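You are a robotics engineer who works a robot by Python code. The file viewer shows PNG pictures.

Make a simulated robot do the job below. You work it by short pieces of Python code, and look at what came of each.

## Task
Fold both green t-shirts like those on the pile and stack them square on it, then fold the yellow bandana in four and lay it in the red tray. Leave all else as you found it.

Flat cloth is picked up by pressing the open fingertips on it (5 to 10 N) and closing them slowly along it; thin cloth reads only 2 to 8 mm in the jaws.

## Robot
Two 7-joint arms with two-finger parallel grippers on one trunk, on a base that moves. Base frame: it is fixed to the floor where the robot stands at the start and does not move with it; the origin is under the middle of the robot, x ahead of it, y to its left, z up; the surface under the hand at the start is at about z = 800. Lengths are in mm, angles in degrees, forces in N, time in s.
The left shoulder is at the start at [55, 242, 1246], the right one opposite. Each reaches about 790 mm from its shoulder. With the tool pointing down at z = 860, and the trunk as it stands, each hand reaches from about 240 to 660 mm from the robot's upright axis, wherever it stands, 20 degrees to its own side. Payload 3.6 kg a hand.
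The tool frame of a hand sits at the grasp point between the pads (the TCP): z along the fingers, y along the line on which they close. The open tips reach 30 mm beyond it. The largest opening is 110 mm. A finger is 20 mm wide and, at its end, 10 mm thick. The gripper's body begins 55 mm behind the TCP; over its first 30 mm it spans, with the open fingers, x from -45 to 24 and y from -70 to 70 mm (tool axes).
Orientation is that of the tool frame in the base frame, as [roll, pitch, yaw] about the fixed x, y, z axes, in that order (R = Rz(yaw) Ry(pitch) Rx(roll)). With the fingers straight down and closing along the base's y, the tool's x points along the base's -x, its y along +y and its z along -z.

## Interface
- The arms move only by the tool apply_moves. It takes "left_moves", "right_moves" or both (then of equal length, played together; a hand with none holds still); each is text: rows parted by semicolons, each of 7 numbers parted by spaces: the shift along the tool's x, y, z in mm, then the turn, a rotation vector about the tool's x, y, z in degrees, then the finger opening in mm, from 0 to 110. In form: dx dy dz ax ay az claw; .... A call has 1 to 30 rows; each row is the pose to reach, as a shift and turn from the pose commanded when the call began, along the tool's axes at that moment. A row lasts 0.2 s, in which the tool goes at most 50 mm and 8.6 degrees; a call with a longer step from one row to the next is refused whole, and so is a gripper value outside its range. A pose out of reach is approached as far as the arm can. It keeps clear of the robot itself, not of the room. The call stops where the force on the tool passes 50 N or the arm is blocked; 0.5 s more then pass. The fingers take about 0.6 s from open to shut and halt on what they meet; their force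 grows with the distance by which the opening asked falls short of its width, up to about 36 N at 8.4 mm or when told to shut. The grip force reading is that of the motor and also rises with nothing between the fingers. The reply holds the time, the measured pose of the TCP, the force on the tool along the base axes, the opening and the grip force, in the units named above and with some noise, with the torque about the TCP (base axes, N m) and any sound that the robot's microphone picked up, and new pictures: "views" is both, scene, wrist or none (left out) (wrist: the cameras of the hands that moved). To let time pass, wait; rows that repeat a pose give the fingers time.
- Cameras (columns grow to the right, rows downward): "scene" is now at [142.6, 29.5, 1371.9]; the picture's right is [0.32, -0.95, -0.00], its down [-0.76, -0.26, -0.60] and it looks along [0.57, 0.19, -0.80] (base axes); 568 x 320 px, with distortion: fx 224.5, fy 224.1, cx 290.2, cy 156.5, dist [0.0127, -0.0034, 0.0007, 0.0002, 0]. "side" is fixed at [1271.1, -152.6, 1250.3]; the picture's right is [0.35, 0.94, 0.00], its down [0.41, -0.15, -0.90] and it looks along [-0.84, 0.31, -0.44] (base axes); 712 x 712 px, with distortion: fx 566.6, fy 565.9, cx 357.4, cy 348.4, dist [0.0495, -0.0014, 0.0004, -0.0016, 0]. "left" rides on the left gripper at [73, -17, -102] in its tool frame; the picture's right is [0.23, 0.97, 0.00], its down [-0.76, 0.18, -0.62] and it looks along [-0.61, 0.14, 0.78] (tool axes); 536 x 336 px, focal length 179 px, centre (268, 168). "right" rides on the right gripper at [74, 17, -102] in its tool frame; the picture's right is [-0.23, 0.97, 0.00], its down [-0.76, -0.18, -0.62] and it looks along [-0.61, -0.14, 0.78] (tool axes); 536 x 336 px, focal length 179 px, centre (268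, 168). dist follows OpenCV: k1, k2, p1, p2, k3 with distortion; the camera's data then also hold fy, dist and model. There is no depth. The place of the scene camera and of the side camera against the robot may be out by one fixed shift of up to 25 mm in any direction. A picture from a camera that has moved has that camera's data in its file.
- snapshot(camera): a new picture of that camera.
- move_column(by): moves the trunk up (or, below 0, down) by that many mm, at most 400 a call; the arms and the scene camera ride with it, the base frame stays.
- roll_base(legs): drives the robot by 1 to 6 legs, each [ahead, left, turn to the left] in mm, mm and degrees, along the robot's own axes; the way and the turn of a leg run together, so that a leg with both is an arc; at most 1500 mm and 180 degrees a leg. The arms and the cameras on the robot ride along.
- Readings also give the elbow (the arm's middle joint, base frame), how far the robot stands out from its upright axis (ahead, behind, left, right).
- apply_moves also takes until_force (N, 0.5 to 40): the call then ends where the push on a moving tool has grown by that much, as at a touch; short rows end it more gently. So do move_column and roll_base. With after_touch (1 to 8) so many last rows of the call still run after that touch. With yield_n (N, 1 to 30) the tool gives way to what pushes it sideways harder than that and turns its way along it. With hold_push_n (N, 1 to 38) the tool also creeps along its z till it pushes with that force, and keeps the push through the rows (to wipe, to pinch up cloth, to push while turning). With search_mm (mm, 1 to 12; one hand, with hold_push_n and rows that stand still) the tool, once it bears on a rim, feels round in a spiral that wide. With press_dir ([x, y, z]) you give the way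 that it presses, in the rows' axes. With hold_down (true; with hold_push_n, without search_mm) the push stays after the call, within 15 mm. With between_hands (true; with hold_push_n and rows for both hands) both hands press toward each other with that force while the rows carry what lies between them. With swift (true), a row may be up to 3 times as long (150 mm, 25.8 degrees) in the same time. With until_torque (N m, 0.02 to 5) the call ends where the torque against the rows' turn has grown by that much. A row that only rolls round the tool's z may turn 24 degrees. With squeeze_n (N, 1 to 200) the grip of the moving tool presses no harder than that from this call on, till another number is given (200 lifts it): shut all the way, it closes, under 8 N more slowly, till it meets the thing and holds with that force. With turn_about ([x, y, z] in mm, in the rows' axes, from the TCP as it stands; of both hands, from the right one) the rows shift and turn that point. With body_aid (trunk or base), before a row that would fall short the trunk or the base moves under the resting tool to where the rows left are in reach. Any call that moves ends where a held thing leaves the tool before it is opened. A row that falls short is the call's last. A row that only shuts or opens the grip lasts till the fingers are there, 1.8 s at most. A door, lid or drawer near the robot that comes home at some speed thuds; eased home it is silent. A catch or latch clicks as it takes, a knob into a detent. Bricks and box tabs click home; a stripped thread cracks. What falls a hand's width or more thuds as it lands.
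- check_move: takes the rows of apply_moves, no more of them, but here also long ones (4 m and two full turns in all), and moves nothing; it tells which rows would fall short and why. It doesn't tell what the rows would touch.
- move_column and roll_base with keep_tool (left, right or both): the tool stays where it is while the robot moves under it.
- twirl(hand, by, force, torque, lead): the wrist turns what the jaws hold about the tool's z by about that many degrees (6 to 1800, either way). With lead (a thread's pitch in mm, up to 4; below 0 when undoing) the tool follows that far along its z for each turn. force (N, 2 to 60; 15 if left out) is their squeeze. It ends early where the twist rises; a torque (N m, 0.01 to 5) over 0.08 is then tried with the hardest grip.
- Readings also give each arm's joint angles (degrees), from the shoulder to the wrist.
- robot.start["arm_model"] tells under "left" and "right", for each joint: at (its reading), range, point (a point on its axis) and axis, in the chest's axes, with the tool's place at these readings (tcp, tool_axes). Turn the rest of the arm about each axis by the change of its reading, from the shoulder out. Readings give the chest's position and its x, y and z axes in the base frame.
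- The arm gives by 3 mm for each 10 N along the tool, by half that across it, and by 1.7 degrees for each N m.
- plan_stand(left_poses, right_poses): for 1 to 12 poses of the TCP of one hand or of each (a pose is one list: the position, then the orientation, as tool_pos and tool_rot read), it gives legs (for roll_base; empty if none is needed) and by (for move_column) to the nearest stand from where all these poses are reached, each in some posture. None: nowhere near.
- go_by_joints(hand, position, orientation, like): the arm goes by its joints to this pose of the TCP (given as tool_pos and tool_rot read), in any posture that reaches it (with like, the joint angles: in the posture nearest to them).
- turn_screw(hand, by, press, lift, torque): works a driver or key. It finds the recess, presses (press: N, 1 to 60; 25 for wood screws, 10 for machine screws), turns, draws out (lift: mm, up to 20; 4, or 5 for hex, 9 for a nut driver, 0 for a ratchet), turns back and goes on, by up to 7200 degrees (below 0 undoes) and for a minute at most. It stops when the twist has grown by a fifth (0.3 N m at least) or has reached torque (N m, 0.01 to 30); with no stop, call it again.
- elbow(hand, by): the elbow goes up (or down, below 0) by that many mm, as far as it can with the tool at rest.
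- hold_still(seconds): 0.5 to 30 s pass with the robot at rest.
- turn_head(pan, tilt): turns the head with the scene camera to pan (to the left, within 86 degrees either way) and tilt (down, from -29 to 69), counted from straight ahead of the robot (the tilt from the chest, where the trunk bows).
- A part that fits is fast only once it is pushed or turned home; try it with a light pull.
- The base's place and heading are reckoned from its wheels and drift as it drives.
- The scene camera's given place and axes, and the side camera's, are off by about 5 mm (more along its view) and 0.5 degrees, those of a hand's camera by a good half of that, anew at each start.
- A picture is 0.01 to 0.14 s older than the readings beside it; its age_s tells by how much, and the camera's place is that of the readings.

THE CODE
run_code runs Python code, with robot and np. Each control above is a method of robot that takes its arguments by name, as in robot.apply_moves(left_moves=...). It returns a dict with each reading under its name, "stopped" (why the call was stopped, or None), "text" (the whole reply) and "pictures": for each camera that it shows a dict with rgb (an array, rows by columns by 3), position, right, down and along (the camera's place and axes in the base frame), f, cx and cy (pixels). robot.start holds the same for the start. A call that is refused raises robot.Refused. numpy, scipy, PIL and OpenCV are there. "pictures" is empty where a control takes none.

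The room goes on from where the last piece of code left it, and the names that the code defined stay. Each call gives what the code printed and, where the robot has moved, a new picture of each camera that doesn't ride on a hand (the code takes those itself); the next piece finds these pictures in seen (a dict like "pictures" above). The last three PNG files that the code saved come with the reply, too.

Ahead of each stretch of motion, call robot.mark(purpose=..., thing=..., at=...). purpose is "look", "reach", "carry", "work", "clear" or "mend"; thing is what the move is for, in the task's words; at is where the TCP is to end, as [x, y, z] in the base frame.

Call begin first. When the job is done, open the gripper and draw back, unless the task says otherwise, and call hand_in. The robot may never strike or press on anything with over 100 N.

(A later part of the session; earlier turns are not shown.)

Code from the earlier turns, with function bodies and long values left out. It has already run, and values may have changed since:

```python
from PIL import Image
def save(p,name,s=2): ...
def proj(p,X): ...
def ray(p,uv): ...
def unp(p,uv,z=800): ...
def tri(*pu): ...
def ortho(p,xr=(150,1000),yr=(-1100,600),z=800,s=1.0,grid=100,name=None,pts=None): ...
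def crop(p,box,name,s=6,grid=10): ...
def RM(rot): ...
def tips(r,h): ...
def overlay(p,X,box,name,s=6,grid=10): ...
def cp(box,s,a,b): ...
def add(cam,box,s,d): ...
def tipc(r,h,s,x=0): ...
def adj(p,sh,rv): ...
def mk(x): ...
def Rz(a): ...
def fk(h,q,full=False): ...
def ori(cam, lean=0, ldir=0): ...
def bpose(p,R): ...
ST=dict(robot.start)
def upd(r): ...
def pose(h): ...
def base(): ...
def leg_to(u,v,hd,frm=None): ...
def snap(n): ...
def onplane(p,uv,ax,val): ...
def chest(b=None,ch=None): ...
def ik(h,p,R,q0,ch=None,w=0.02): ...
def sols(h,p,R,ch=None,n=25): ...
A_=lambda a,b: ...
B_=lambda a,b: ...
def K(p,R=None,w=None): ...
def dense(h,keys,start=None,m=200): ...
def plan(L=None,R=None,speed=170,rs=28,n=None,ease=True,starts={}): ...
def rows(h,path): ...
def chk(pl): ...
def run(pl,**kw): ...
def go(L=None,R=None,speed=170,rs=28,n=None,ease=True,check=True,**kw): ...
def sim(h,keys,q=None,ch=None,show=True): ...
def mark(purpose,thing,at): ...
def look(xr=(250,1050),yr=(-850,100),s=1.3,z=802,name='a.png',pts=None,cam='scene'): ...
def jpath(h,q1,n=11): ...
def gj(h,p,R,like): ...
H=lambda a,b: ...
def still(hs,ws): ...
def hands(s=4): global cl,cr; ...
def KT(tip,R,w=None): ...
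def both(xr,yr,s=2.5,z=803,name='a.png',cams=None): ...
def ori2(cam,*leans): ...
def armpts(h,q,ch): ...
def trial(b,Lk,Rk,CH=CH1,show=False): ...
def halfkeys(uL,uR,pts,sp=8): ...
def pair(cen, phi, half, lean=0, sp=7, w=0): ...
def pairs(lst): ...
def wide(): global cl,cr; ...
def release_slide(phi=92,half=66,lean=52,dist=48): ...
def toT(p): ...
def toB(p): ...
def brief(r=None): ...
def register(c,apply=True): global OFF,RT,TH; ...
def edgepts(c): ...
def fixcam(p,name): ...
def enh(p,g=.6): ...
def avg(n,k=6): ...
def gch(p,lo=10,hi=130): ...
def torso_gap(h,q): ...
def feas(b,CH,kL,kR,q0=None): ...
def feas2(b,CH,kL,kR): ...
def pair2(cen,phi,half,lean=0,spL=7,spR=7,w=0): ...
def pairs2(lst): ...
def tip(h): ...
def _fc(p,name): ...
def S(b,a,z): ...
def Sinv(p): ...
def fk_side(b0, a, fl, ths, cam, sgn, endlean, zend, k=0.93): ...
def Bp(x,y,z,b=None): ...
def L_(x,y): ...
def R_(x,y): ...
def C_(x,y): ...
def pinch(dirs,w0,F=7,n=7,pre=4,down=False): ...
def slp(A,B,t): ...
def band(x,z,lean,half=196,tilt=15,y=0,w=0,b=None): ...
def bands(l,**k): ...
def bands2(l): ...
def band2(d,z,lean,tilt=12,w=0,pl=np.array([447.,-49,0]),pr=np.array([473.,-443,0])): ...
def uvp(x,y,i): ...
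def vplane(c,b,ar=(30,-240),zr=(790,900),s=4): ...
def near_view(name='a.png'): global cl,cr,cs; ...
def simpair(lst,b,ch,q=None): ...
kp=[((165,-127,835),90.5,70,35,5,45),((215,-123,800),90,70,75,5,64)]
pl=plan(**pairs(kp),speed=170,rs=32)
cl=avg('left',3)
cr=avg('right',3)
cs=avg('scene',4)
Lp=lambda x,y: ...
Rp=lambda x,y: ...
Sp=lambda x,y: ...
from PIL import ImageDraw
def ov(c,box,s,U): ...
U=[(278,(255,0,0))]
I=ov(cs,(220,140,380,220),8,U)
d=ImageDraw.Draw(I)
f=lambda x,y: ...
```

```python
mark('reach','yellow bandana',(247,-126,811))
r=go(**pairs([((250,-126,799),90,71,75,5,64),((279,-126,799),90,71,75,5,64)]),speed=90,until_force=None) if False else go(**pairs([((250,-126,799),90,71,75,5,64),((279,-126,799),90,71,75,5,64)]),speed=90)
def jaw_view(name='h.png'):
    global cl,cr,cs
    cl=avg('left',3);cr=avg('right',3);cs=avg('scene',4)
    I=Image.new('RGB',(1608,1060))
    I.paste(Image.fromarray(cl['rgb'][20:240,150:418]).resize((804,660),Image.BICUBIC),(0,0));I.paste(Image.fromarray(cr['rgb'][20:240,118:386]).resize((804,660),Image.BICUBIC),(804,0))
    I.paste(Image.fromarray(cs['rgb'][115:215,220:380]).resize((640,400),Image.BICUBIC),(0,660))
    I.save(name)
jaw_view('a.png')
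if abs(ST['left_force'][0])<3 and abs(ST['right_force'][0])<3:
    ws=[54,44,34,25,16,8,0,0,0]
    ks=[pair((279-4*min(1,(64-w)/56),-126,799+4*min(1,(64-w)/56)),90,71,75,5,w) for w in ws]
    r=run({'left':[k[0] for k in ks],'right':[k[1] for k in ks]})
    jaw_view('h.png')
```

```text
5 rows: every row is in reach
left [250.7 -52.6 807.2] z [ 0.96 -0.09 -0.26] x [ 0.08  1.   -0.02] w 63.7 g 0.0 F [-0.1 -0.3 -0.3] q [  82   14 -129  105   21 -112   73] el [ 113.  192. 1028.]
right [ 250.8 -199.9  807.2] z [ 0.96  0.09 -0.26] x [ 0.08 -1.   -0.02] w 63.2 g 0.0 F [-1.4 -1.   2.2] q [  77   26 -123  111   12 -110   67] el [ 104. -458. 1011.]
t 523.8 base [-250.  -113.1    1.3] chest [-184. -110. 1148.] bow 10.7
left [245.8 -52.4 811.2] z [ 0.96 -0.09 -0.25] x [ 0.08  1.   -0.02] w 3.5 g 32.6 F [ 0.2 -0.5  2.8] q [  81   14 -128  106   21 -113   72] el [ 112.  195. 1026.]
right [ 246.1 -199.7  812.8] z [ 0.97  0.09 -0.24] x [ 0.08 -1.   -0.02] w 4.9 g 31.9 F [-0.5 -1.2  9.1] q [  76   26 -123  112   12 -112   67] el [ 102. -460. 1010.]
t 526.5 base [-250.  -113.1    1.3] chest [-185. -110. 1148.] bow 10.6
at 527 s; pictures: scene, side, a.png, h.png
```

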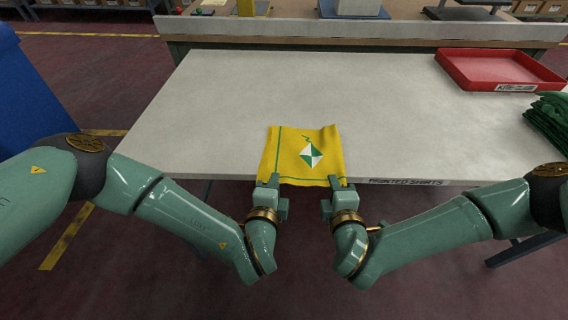

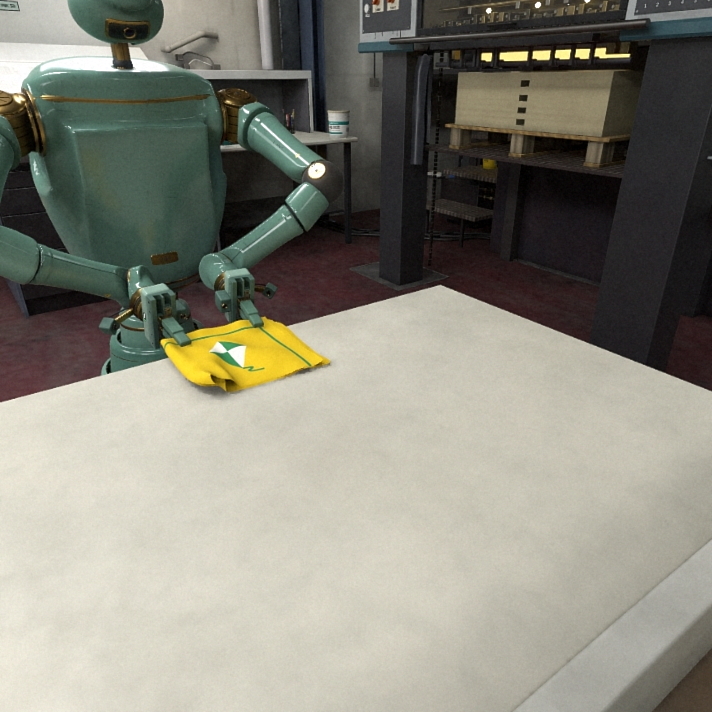

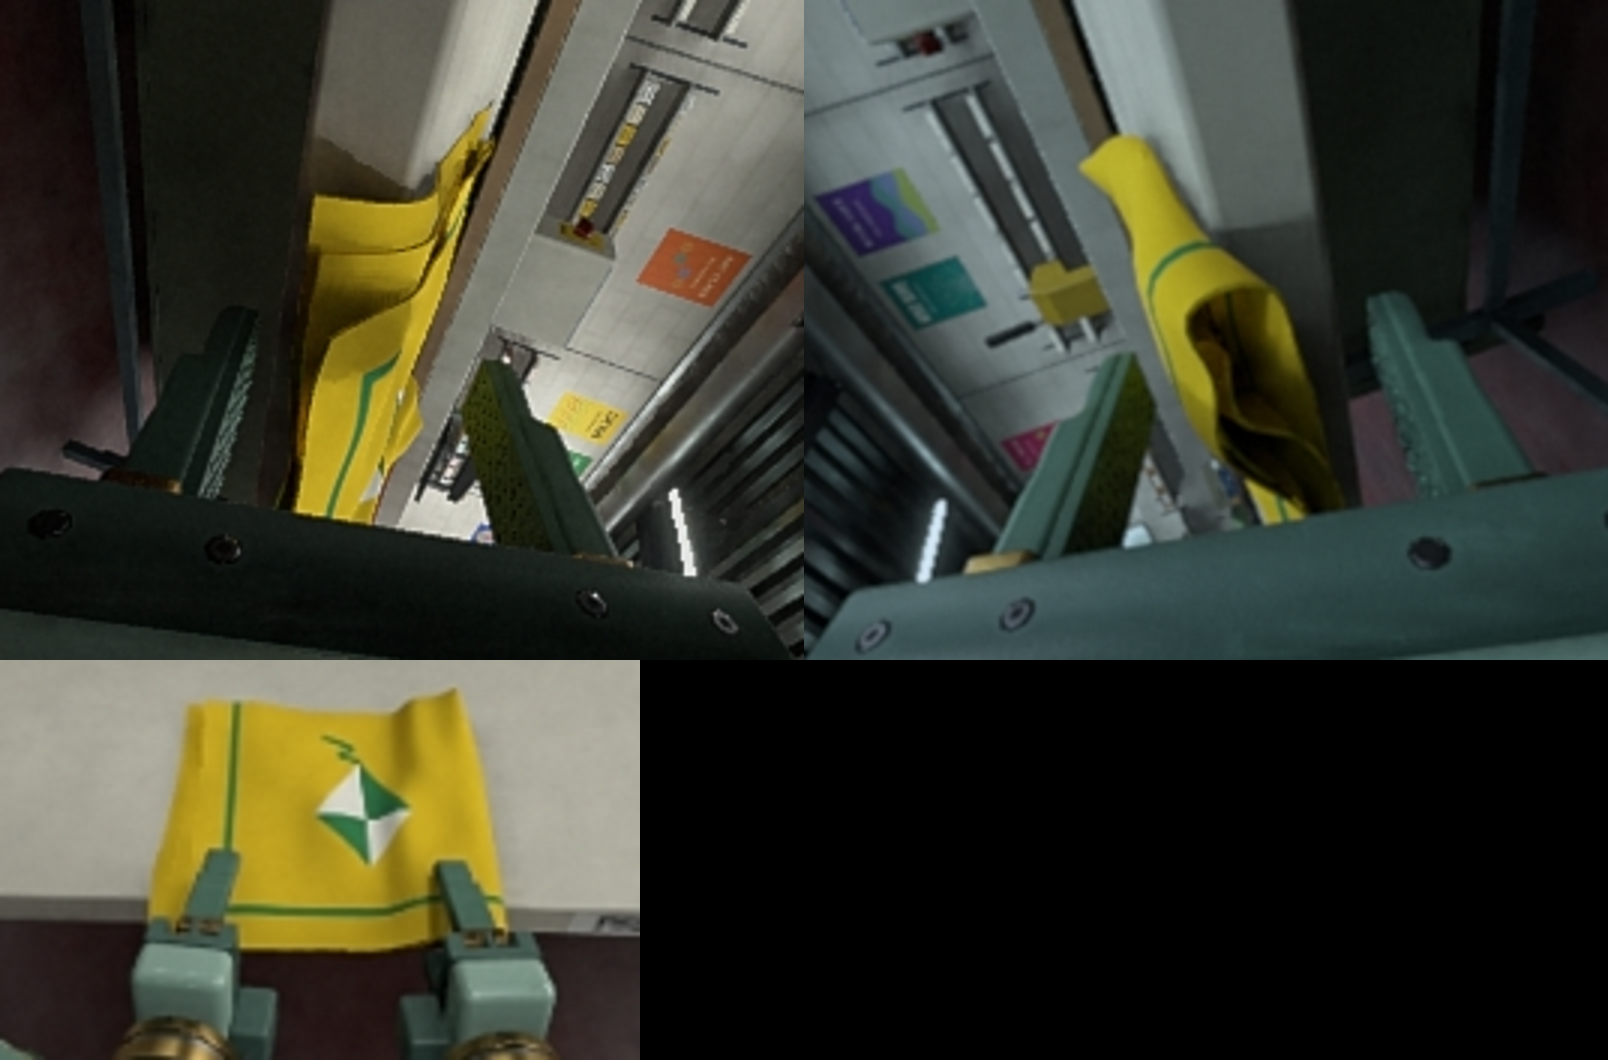

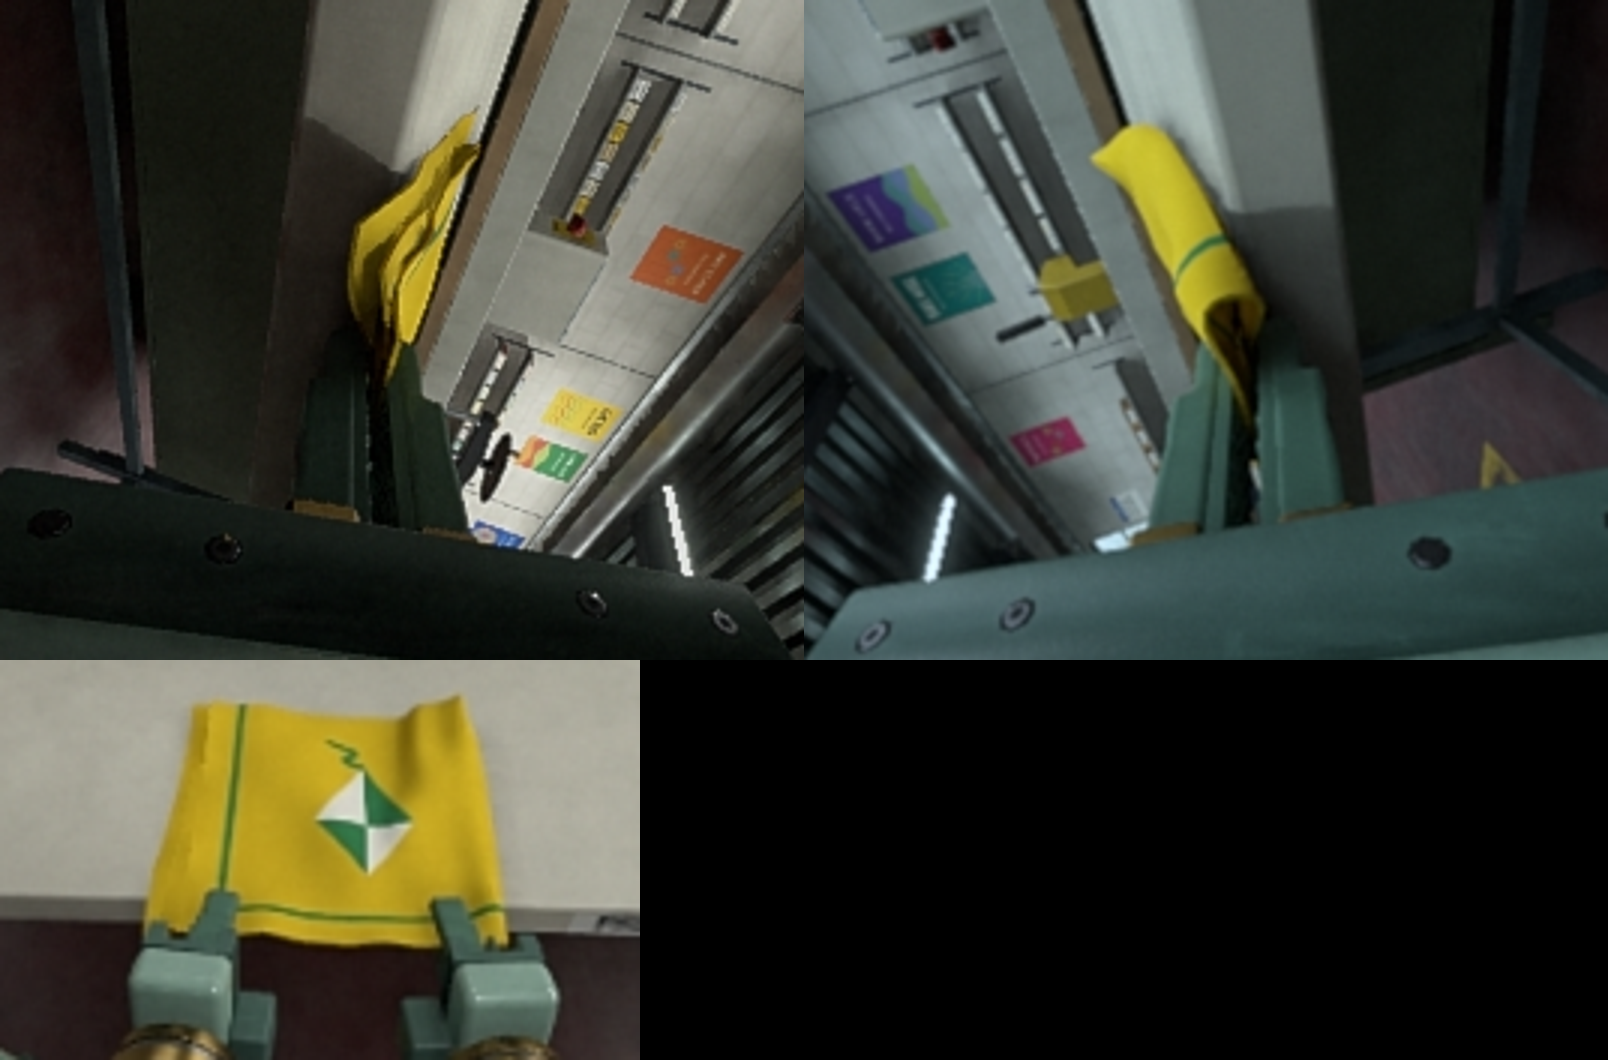

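```python
mark('carry','yellow bandana',(262,-126,885))
r=go(**pairs([((274,-126,825),90,71,75,5,0),((290,-126,875),90,70.5,75,5,0)]),speed=80)
cl=avg('left',4);cr=avg('right',4);cs=avg('scene',4)
g=lambda a:np.clip((a/255.)**.7*255,0,255).astype(np.uint8)
I=Image.new('RGB',(1600,1000))
I.paste(Image.fromarray(g(cl['rgb'][40:200,160:320])).resize((800,800),Image.BICUBIC).rotate(90),(0,0));I.paste(Image.fromarray(g(cr['rgb'][40:200,216:376])).resize((800,800),Image.BICUBIC).rotate(-90),(800,0))
I.save('h.png')
sd=avg('side',3);Image.fromarray(sd['rgb'][250:410,130:370]).resize((1200,800),Image.BICUBIC).save('b.png')
```

```text
6 rows: every row is in reach
left [261.6 -52.9 881.5] z [ 0.96 -0.09 -0.26] x [ 0.08  1.   -0.02] w 3.5 g 32.4 F [ 0.  -0.8 -0.6] q [  90   18 -123  116   28 -113   67] el [ 122.  213. 1073.]
right [ 262.3 -199.2  880.1] z [ 0.96  0.09 -0.27] x [ 0.08 -1.   -0.02] w 4.6 g 30.7 F [-1.3 -1.3  1.6] q [  85   30 -118  121   21 -111   61] el [ 114. -476. 1054.]
t 528.1 base [-250.  -113.1    1.3] chest [-184. -110. 1148.] bow 10.7
at 528 s; pictures: scene, side, h.png, b.png
```

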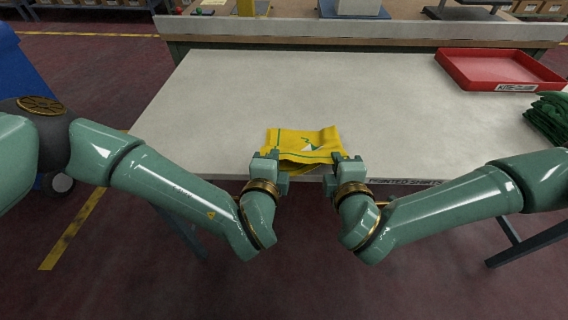

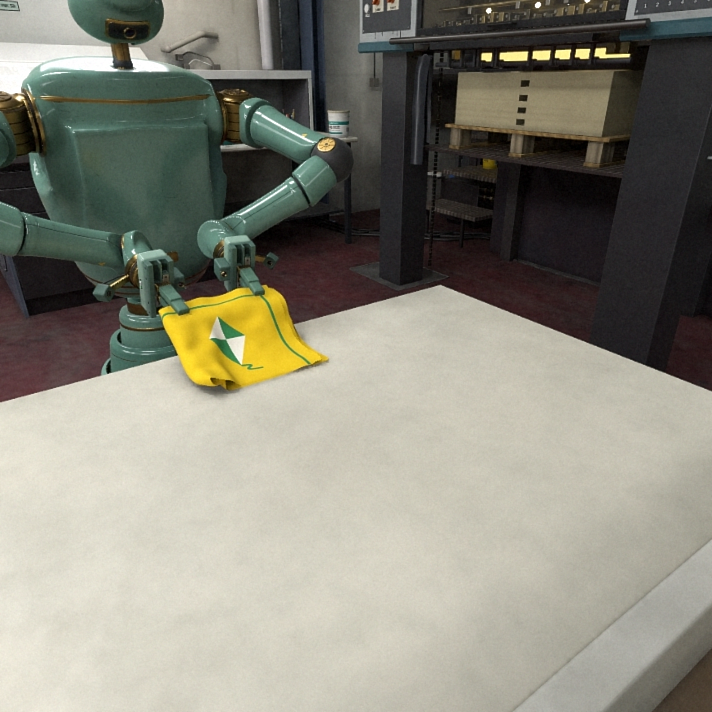

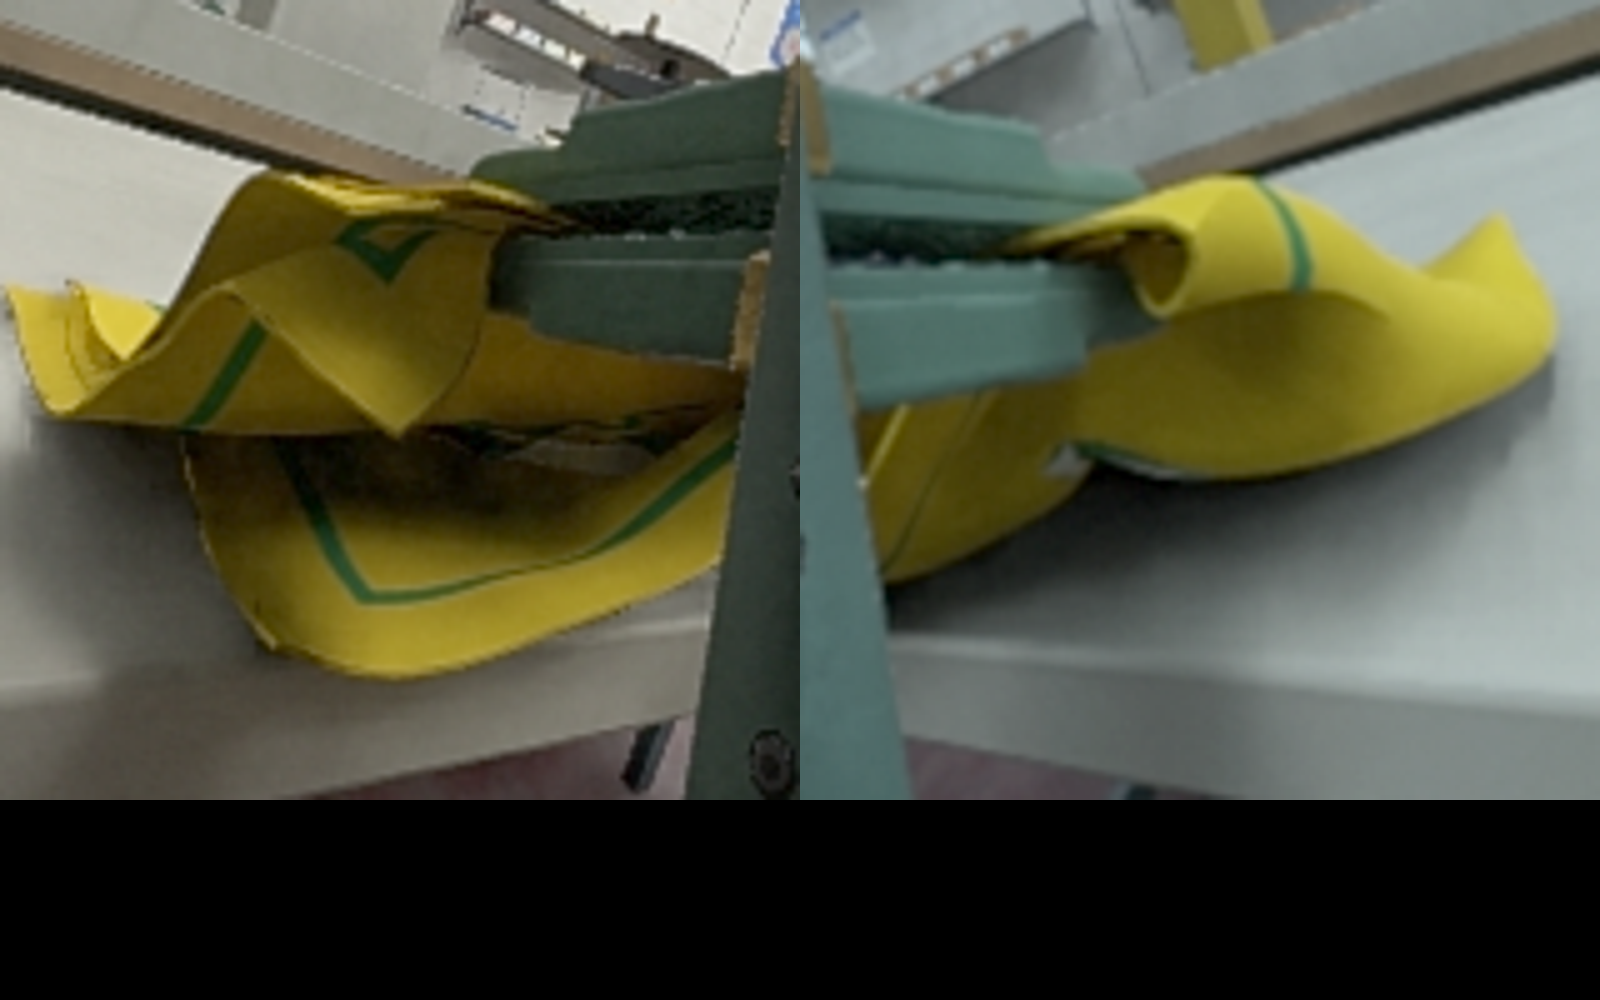

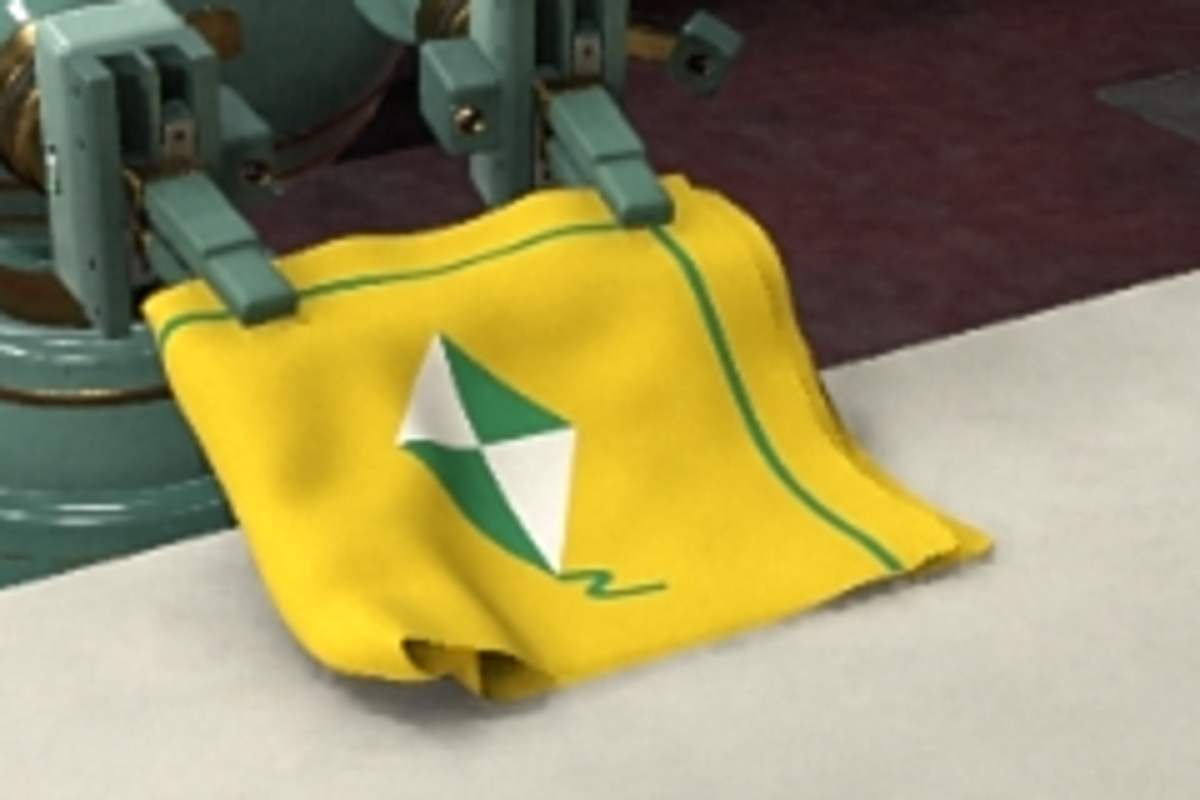

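```python
Lr=lambda X,Y:(160+(800-Y)/5-.4,40+X/5-.4)
for nm,p in (('green',(365,600)),('corner',(265,640)),('left edge',(185,440)),('green left',(280,445)),('near edge',(400,680)),('near edge2',(560,640)),('green near',(560,562)),('table edge',(100,678)),('table edge',(650,628))):
    print(nm,onplane(cl,Lr(*p),2,802).round(1))
ortho(cl,xr=(230,420),yr=(-200,20),s=5,z=802,grid=25,name='a.png')
Image.fromarray(cs['rgb'][115:200,240:360]).resize((1200,850),Image.BICUBIC).save('b.png')
print(cl['position'],cr['position'])
```

```text
green [302.5 -60.3 802. ]
corner [292.3 -38.5 802. ]
left edge [368.5 -42.9 802. ]
green left [370.2 -65.5 802. ]
near edge [279.3 -57.  802. ]
near edge2 [286.2 -96.1 802. ]
green near [ 315.3 -116.5  802. ]
table edge [286.2 -13.6 802. ]
table edge [ 287.8 -123.   802. ]
[164.97  28.63 890.4 ] [ 165.59 -282.6   889.8 ]
at 528 s; pictures: a.png, b.png
```

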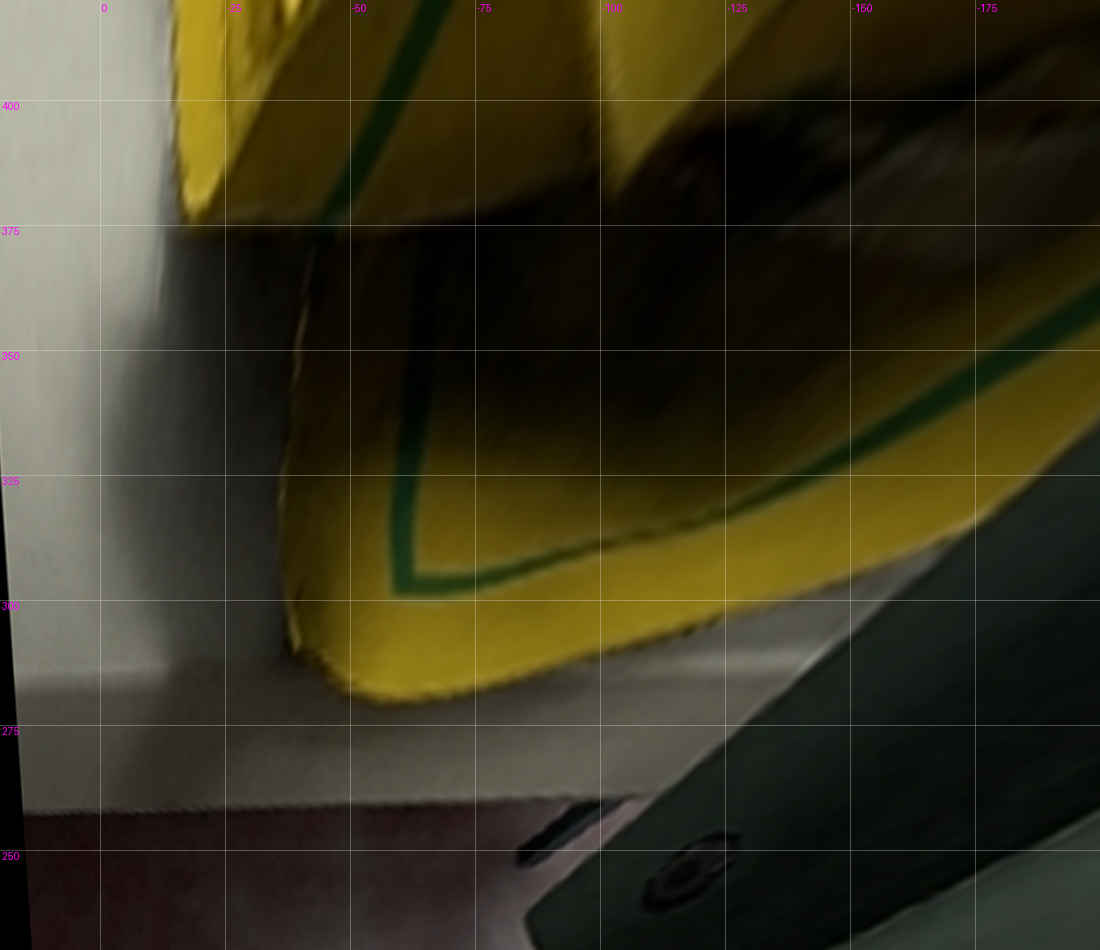

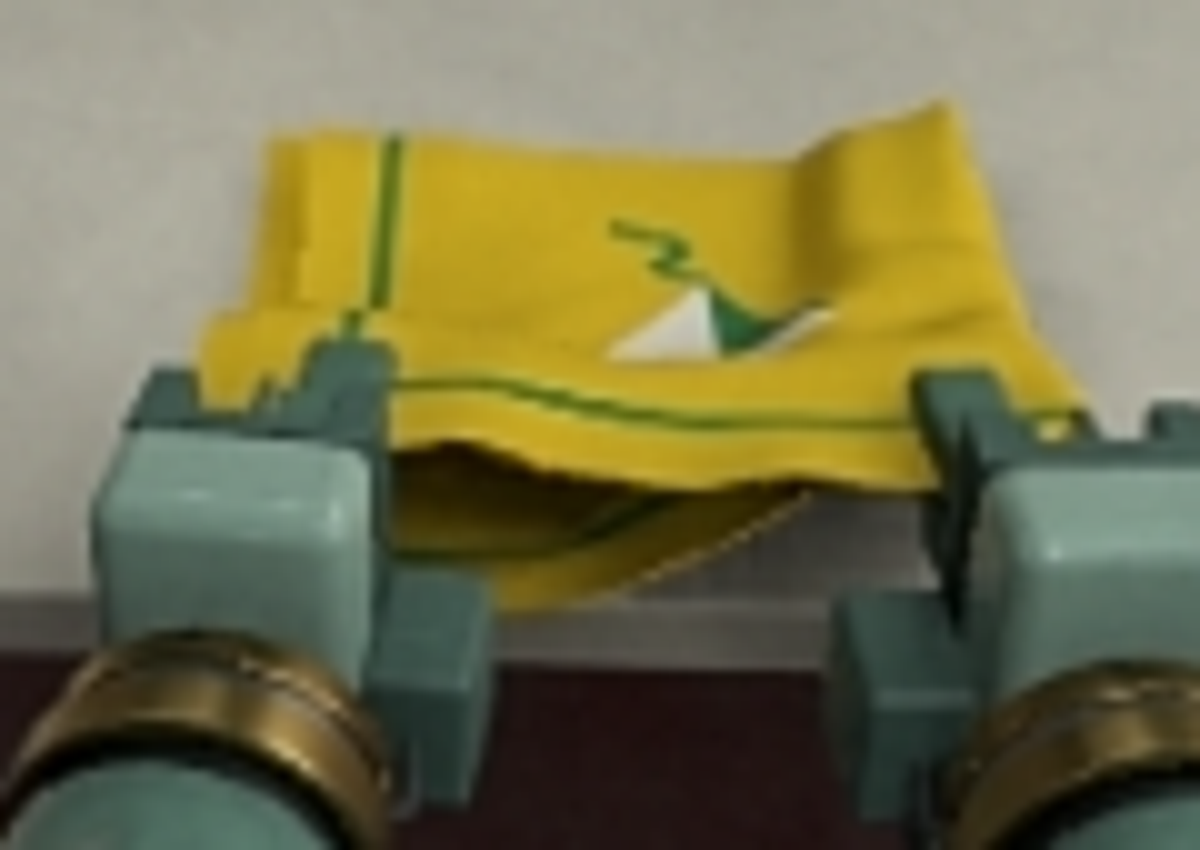

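```python
mark('mend','yellow bandana',(222,-126,872))
r=go(**pairs([((250,-126,866),90,70.5,75,5,0)]),speed=70)
def under_view():
    global cl,cr,cs
    cl=avg('left',4);cr=avg('right',4);cs=avg('scene',4)
    I=Image.new('RGB',(1600,1200))
    I.paste(Image.fromarray(g(cl['rgb'][40:200,160:320])).resize((800,800),Image.BICUBIC).rotate(90),(0,0));I.paste(Image.fromarray(g(cr['rgb'][40:200,216:376])).resize((800,800),Image.BICUBIC).rotate(-90),(800,0))
    I.paste(Image.fromarray(cs['rgb'][120:220,230:380]).resize((600,400),Image.BICUBIC),(0,800))
    sd=avg('side',3);I.paste(Image.fromarray(sd['rgb'][260:400,120:350]).resize((657,400),Image.BICUBIC),(800,800))
    I.save('h.png')
under_view()
ortho(cl,xr=(220,400),yr=(-200,20),s=4,z=800,grid=25,name='a.png')
```

```text
4 rows: every row is in reach
left [220.9 -52.9 873.4] z [ 0.96 -0.09 -0.26] x [ 0.09  1.   -0.02] w 3.5 g 32.6 F [ 0.  -0.9 -0.4] q [  84   19 -122  121   29 -123   70] el [ 113.  216. 1044.]
right [ 220.6 -198.8  873.6] z [ 0.96  0.09 -0.26] x [ 0.08 -1.   -0.02] w 4.6 g 30.3 F [-1. -1.  2.] q [  78   30 -117  126   19 -121   62] el [ 100. -480. 1023.]
t 529.7 base [-250.  -113.1    1.3] chest [-184. -110. 1148.] bow 10.7
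at 530 s; pictures: scene, side, h.png, a.png
```

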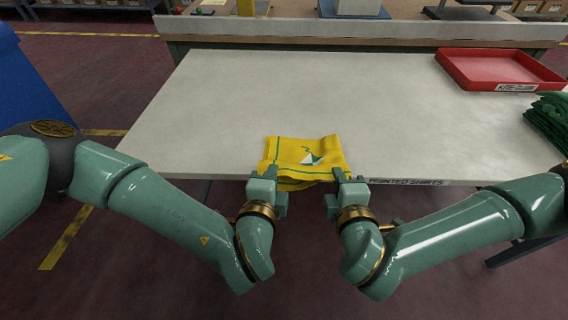

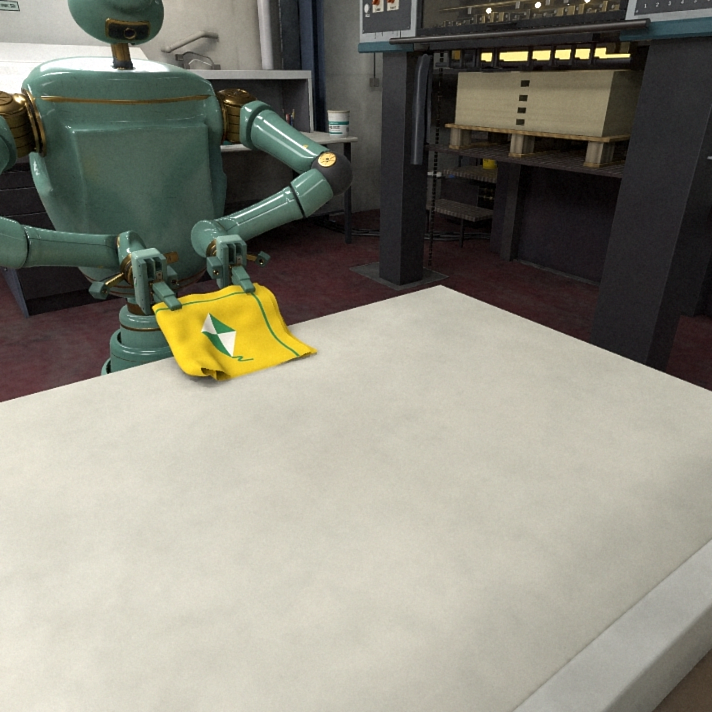

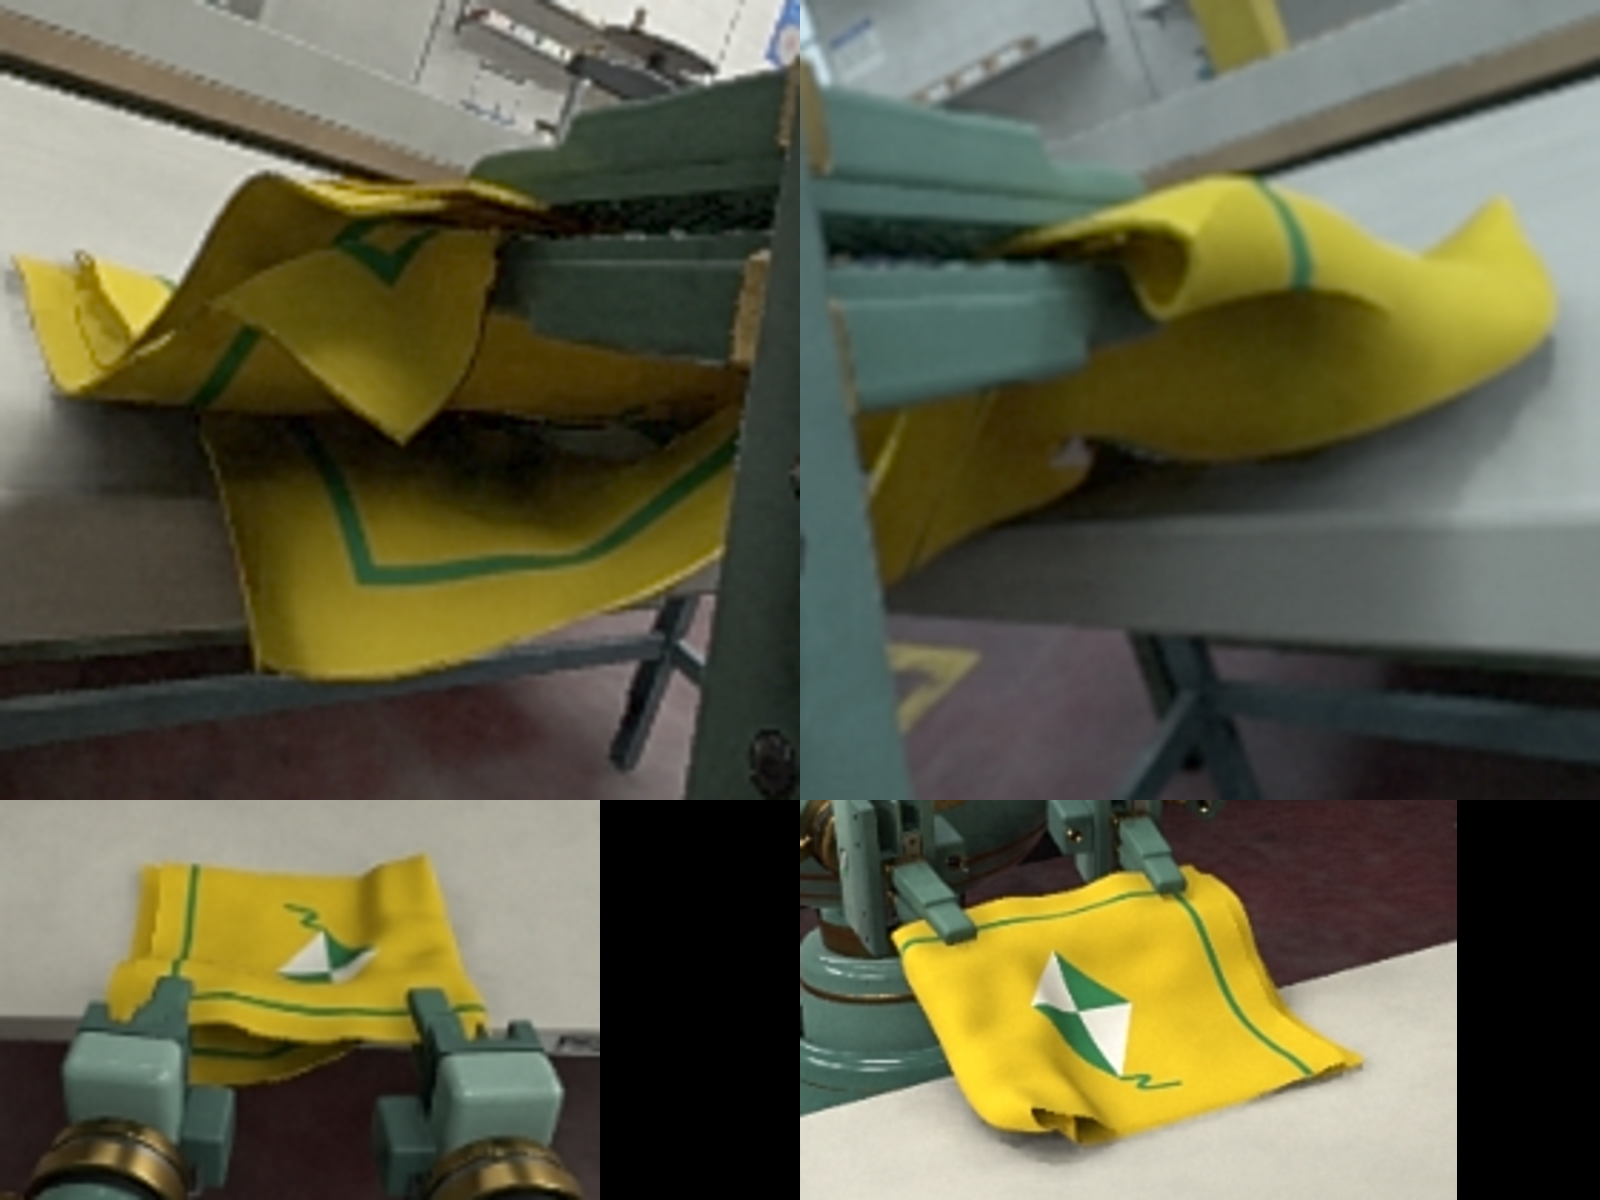

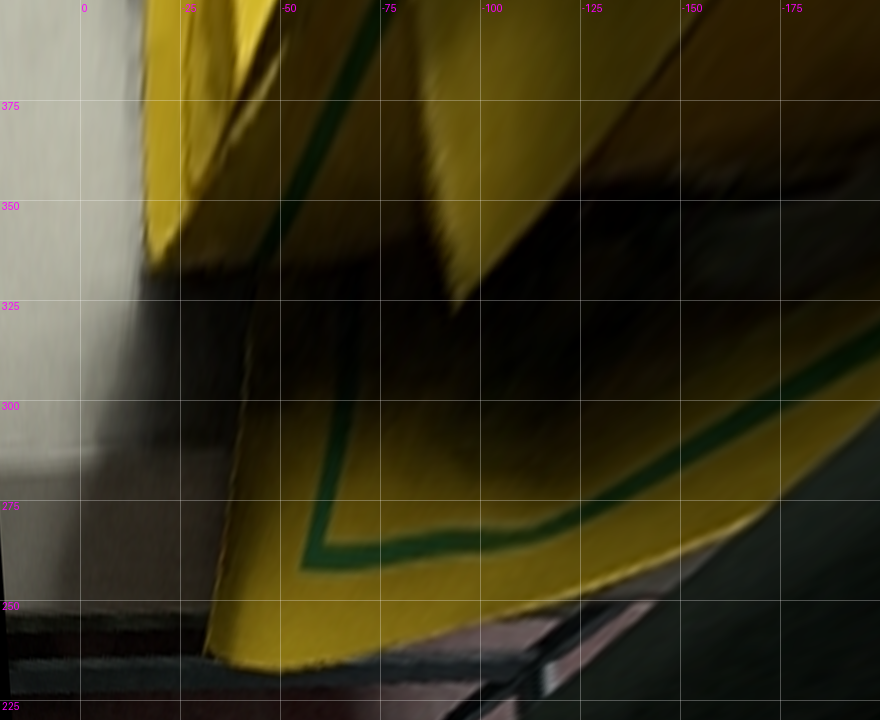

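```python
def one(h,t,lean,w,phi=90,sp=5):
    return KT(t,ori2(phi,(sp,phi+180),(lean,phi-90)) if h=='left' else ori2(phi+180,(sp,phi),(lean,phi-90)),w)
L=[one('left',(268,-60,850),75,0,87),one('left',(272,-63,817),75,0,85)]
R=[one('right',(243,-196.5,842),75,0),one('right',(235,-196.5,809),75,0)]
mark('mend','yellow bandana',(243,-60,825))
r=go(L=L,R=R,speed=70)
under_view()
```

```text
5 rows: every row is in reach
left [243.7 -57.7 825.4] z [ 0.95 -0.17 -0.26] x [ 0.17  0.99 -0.02] w 3.5 g 31.8 F [-1.1 -1.  -0.1] q [  84   17 -128  110   16 -108   68] el [ 113.  208. 1038.]
right [ 206.3 -198.9  817. ] z [ 0.96  0.09 -0.26] x [ 0.08 -1.   -0.02] w 4.6 g 30.5 F [-0.1 -0.7  1.9] q [  72   28 -122  118   13 -120   67] el [  90. -467.  993.]
t 531.2 base [-249.9 -113.     1.3] chest [-184. -110. 1148.] bow 10.7
at 532 s; pictures: scene, side, h.png
```

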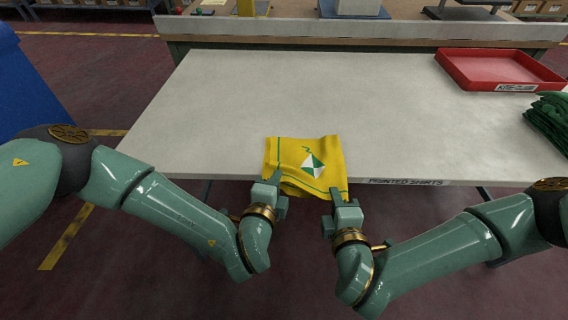

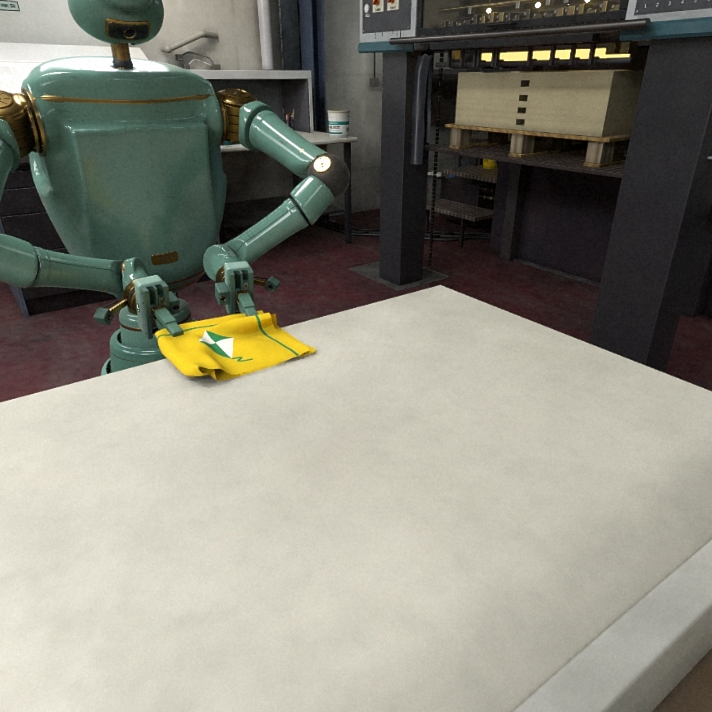

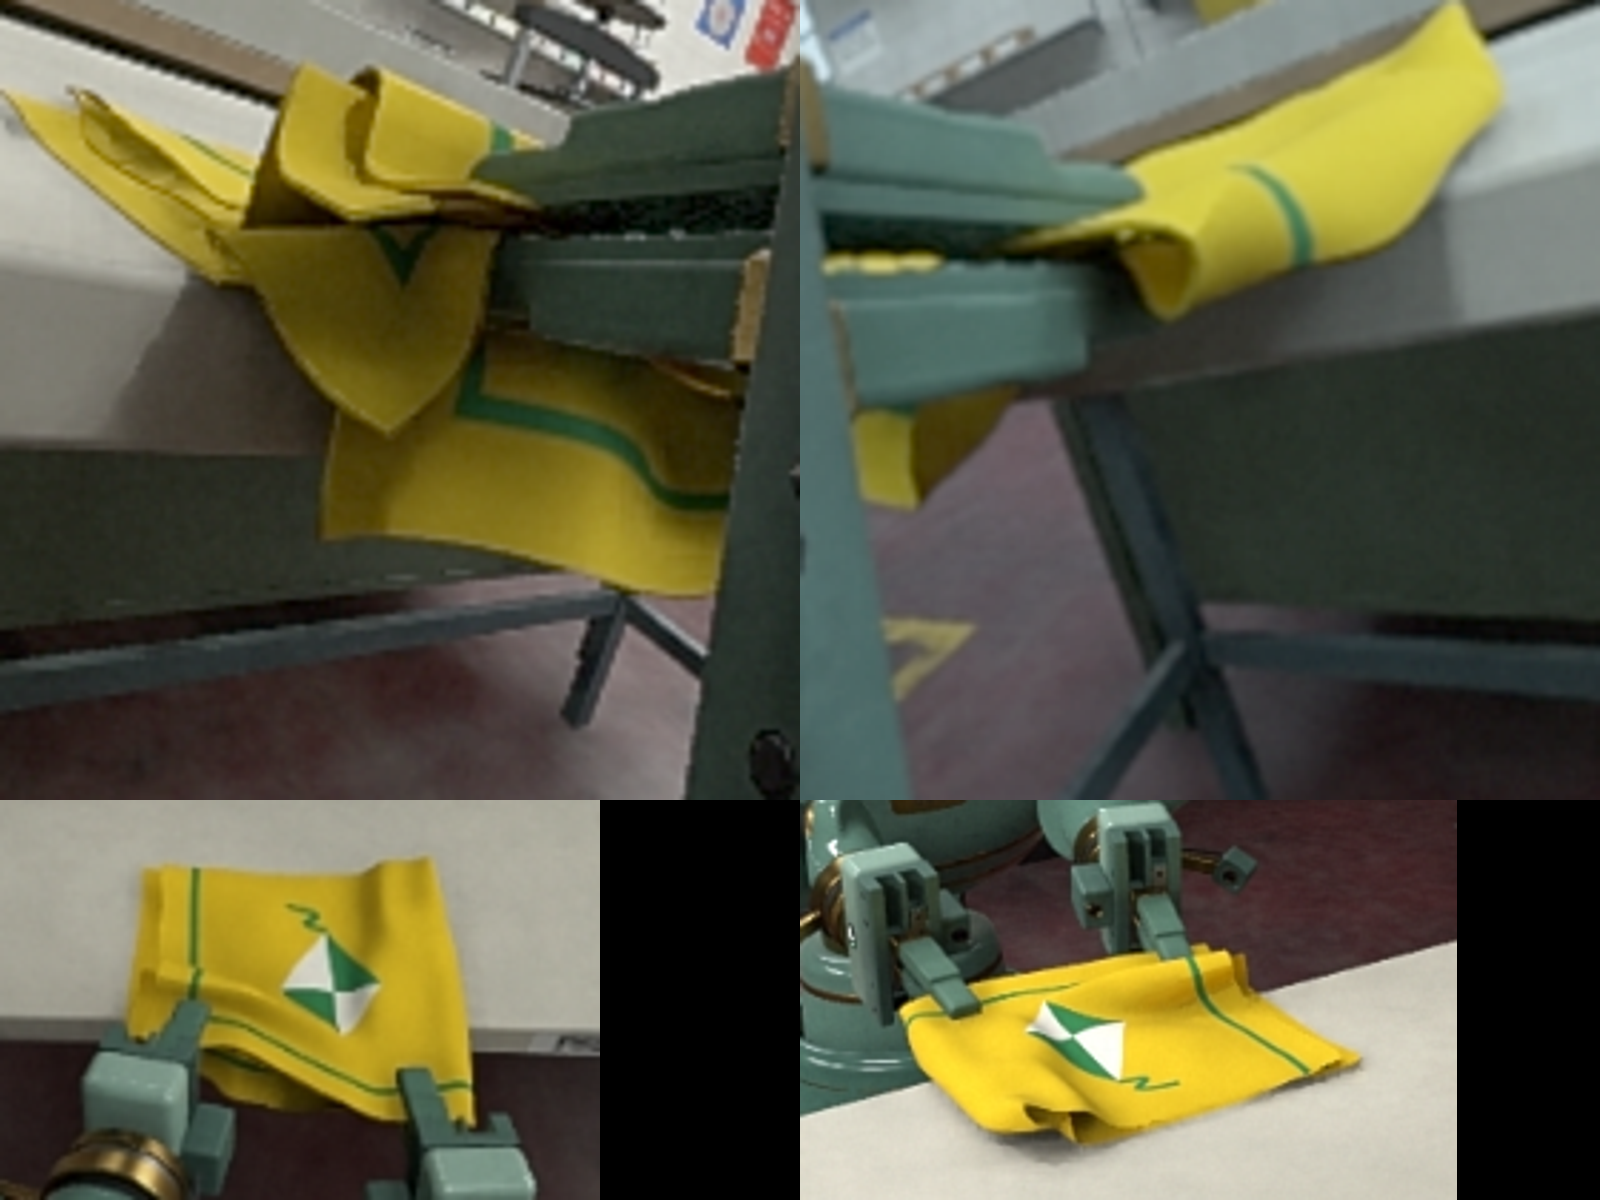

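```python
Rr=lambda X,Y:(216+Y/5-.4,40+(800-(X-800))/5-.4)
for nm,p in (('corner',(322,540)),('green',(460,412)),('edge mid',(500,543)),('edge low',(680,595)),('green low',(690,502)),('3rd corner',(388,433))):
    print(nm,[onplane(cl,Lr(*p),0,u).round(0).tolist() for u in(275,265,255,245,235)])
print('R low',[onplane(cr,Rr(915,508),0,u).round(0).tolist() for u in(275,265,255,245,235)])
Image.fromarray(cs['rgb'][150:215,250:360]).resize((1320,780),Image.BICUBIC).save('b.png')
Image.fromarray(g(cl['rgb'])).resize((1340,840),Image.BICUBIC).save('a.png')
for p in ((282,194),(290,196.5),(300,197)): print([onplane(cs,p,2,z).round(0).tolist() for z in(750,760,770,780)])
```

```text
corner [[275.0, -50.0, 764.0], [265.0, -43.0, 770.0], [255.0, -36.0, 776.0], [245.0, -30.0, 781.0], [235.0, -23.0, 787.0]]
green [[275.0, -68.0, 788.0], [265.0, -59.0, 792.0], [255.0, -51.0, 796.0], [245.0, -43.0, 799.0], [235.0, -35.0, 803.0]]
edge mid [[275.0, -88.0, 762.0], [265.0, -78.0, 768.0], [255.0, -68.0, 774.0], [245.0, -58.0, 780.0], [235.0, -49.0, 786.0]]
edge low [[275.0, -154.0, 745.0], [265.0, -138.0, 753.0], [255.0, -123.0, 760.0], [245.0, -108.0, 767.0], [235.0, -92.0, 775.0]]
green low [[275.0, -143.0, 771.0], [265.0, -129.0, 776.0], [255.0, -114.0, 781.0], [245.0, -100.0, 786.0], [235.0, -86.0, 792.0]]
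3rd corner [[275.0, -55.0, 783.0], [265.0, -48.0, 787.0], [255.0, -40.0, 792.0], [245.0, -33.0, 796.0], [235.0, -26.0, 800.0]]
R low [[275.0, -80.0, 750.0], [265.0, -92.0, 755.0], [255.0, -104.0, 759.0], [245.0, -117.0, 764.0], [235.0, -129.0, 768.0]]
[[257.0, -72.0, 750.0], [250.0, -73.0, 760.0], [244.0, -73.0, 770.0], [238.0, -74.0, 780.0]]
[[250.0, -94.0, 750.0], [244.0, -94.0, 760.0], [238.0, -94.0, 770.0], [231.0, -94.0, 780.0]]
[[249.0, -120.0, 750.0], [243.0, -120.0, 760.0], [237.0, -119.0, 770.0], [231.0, -119.0, 780.0]]
at 532 s; pictures: b.png, a.png
```

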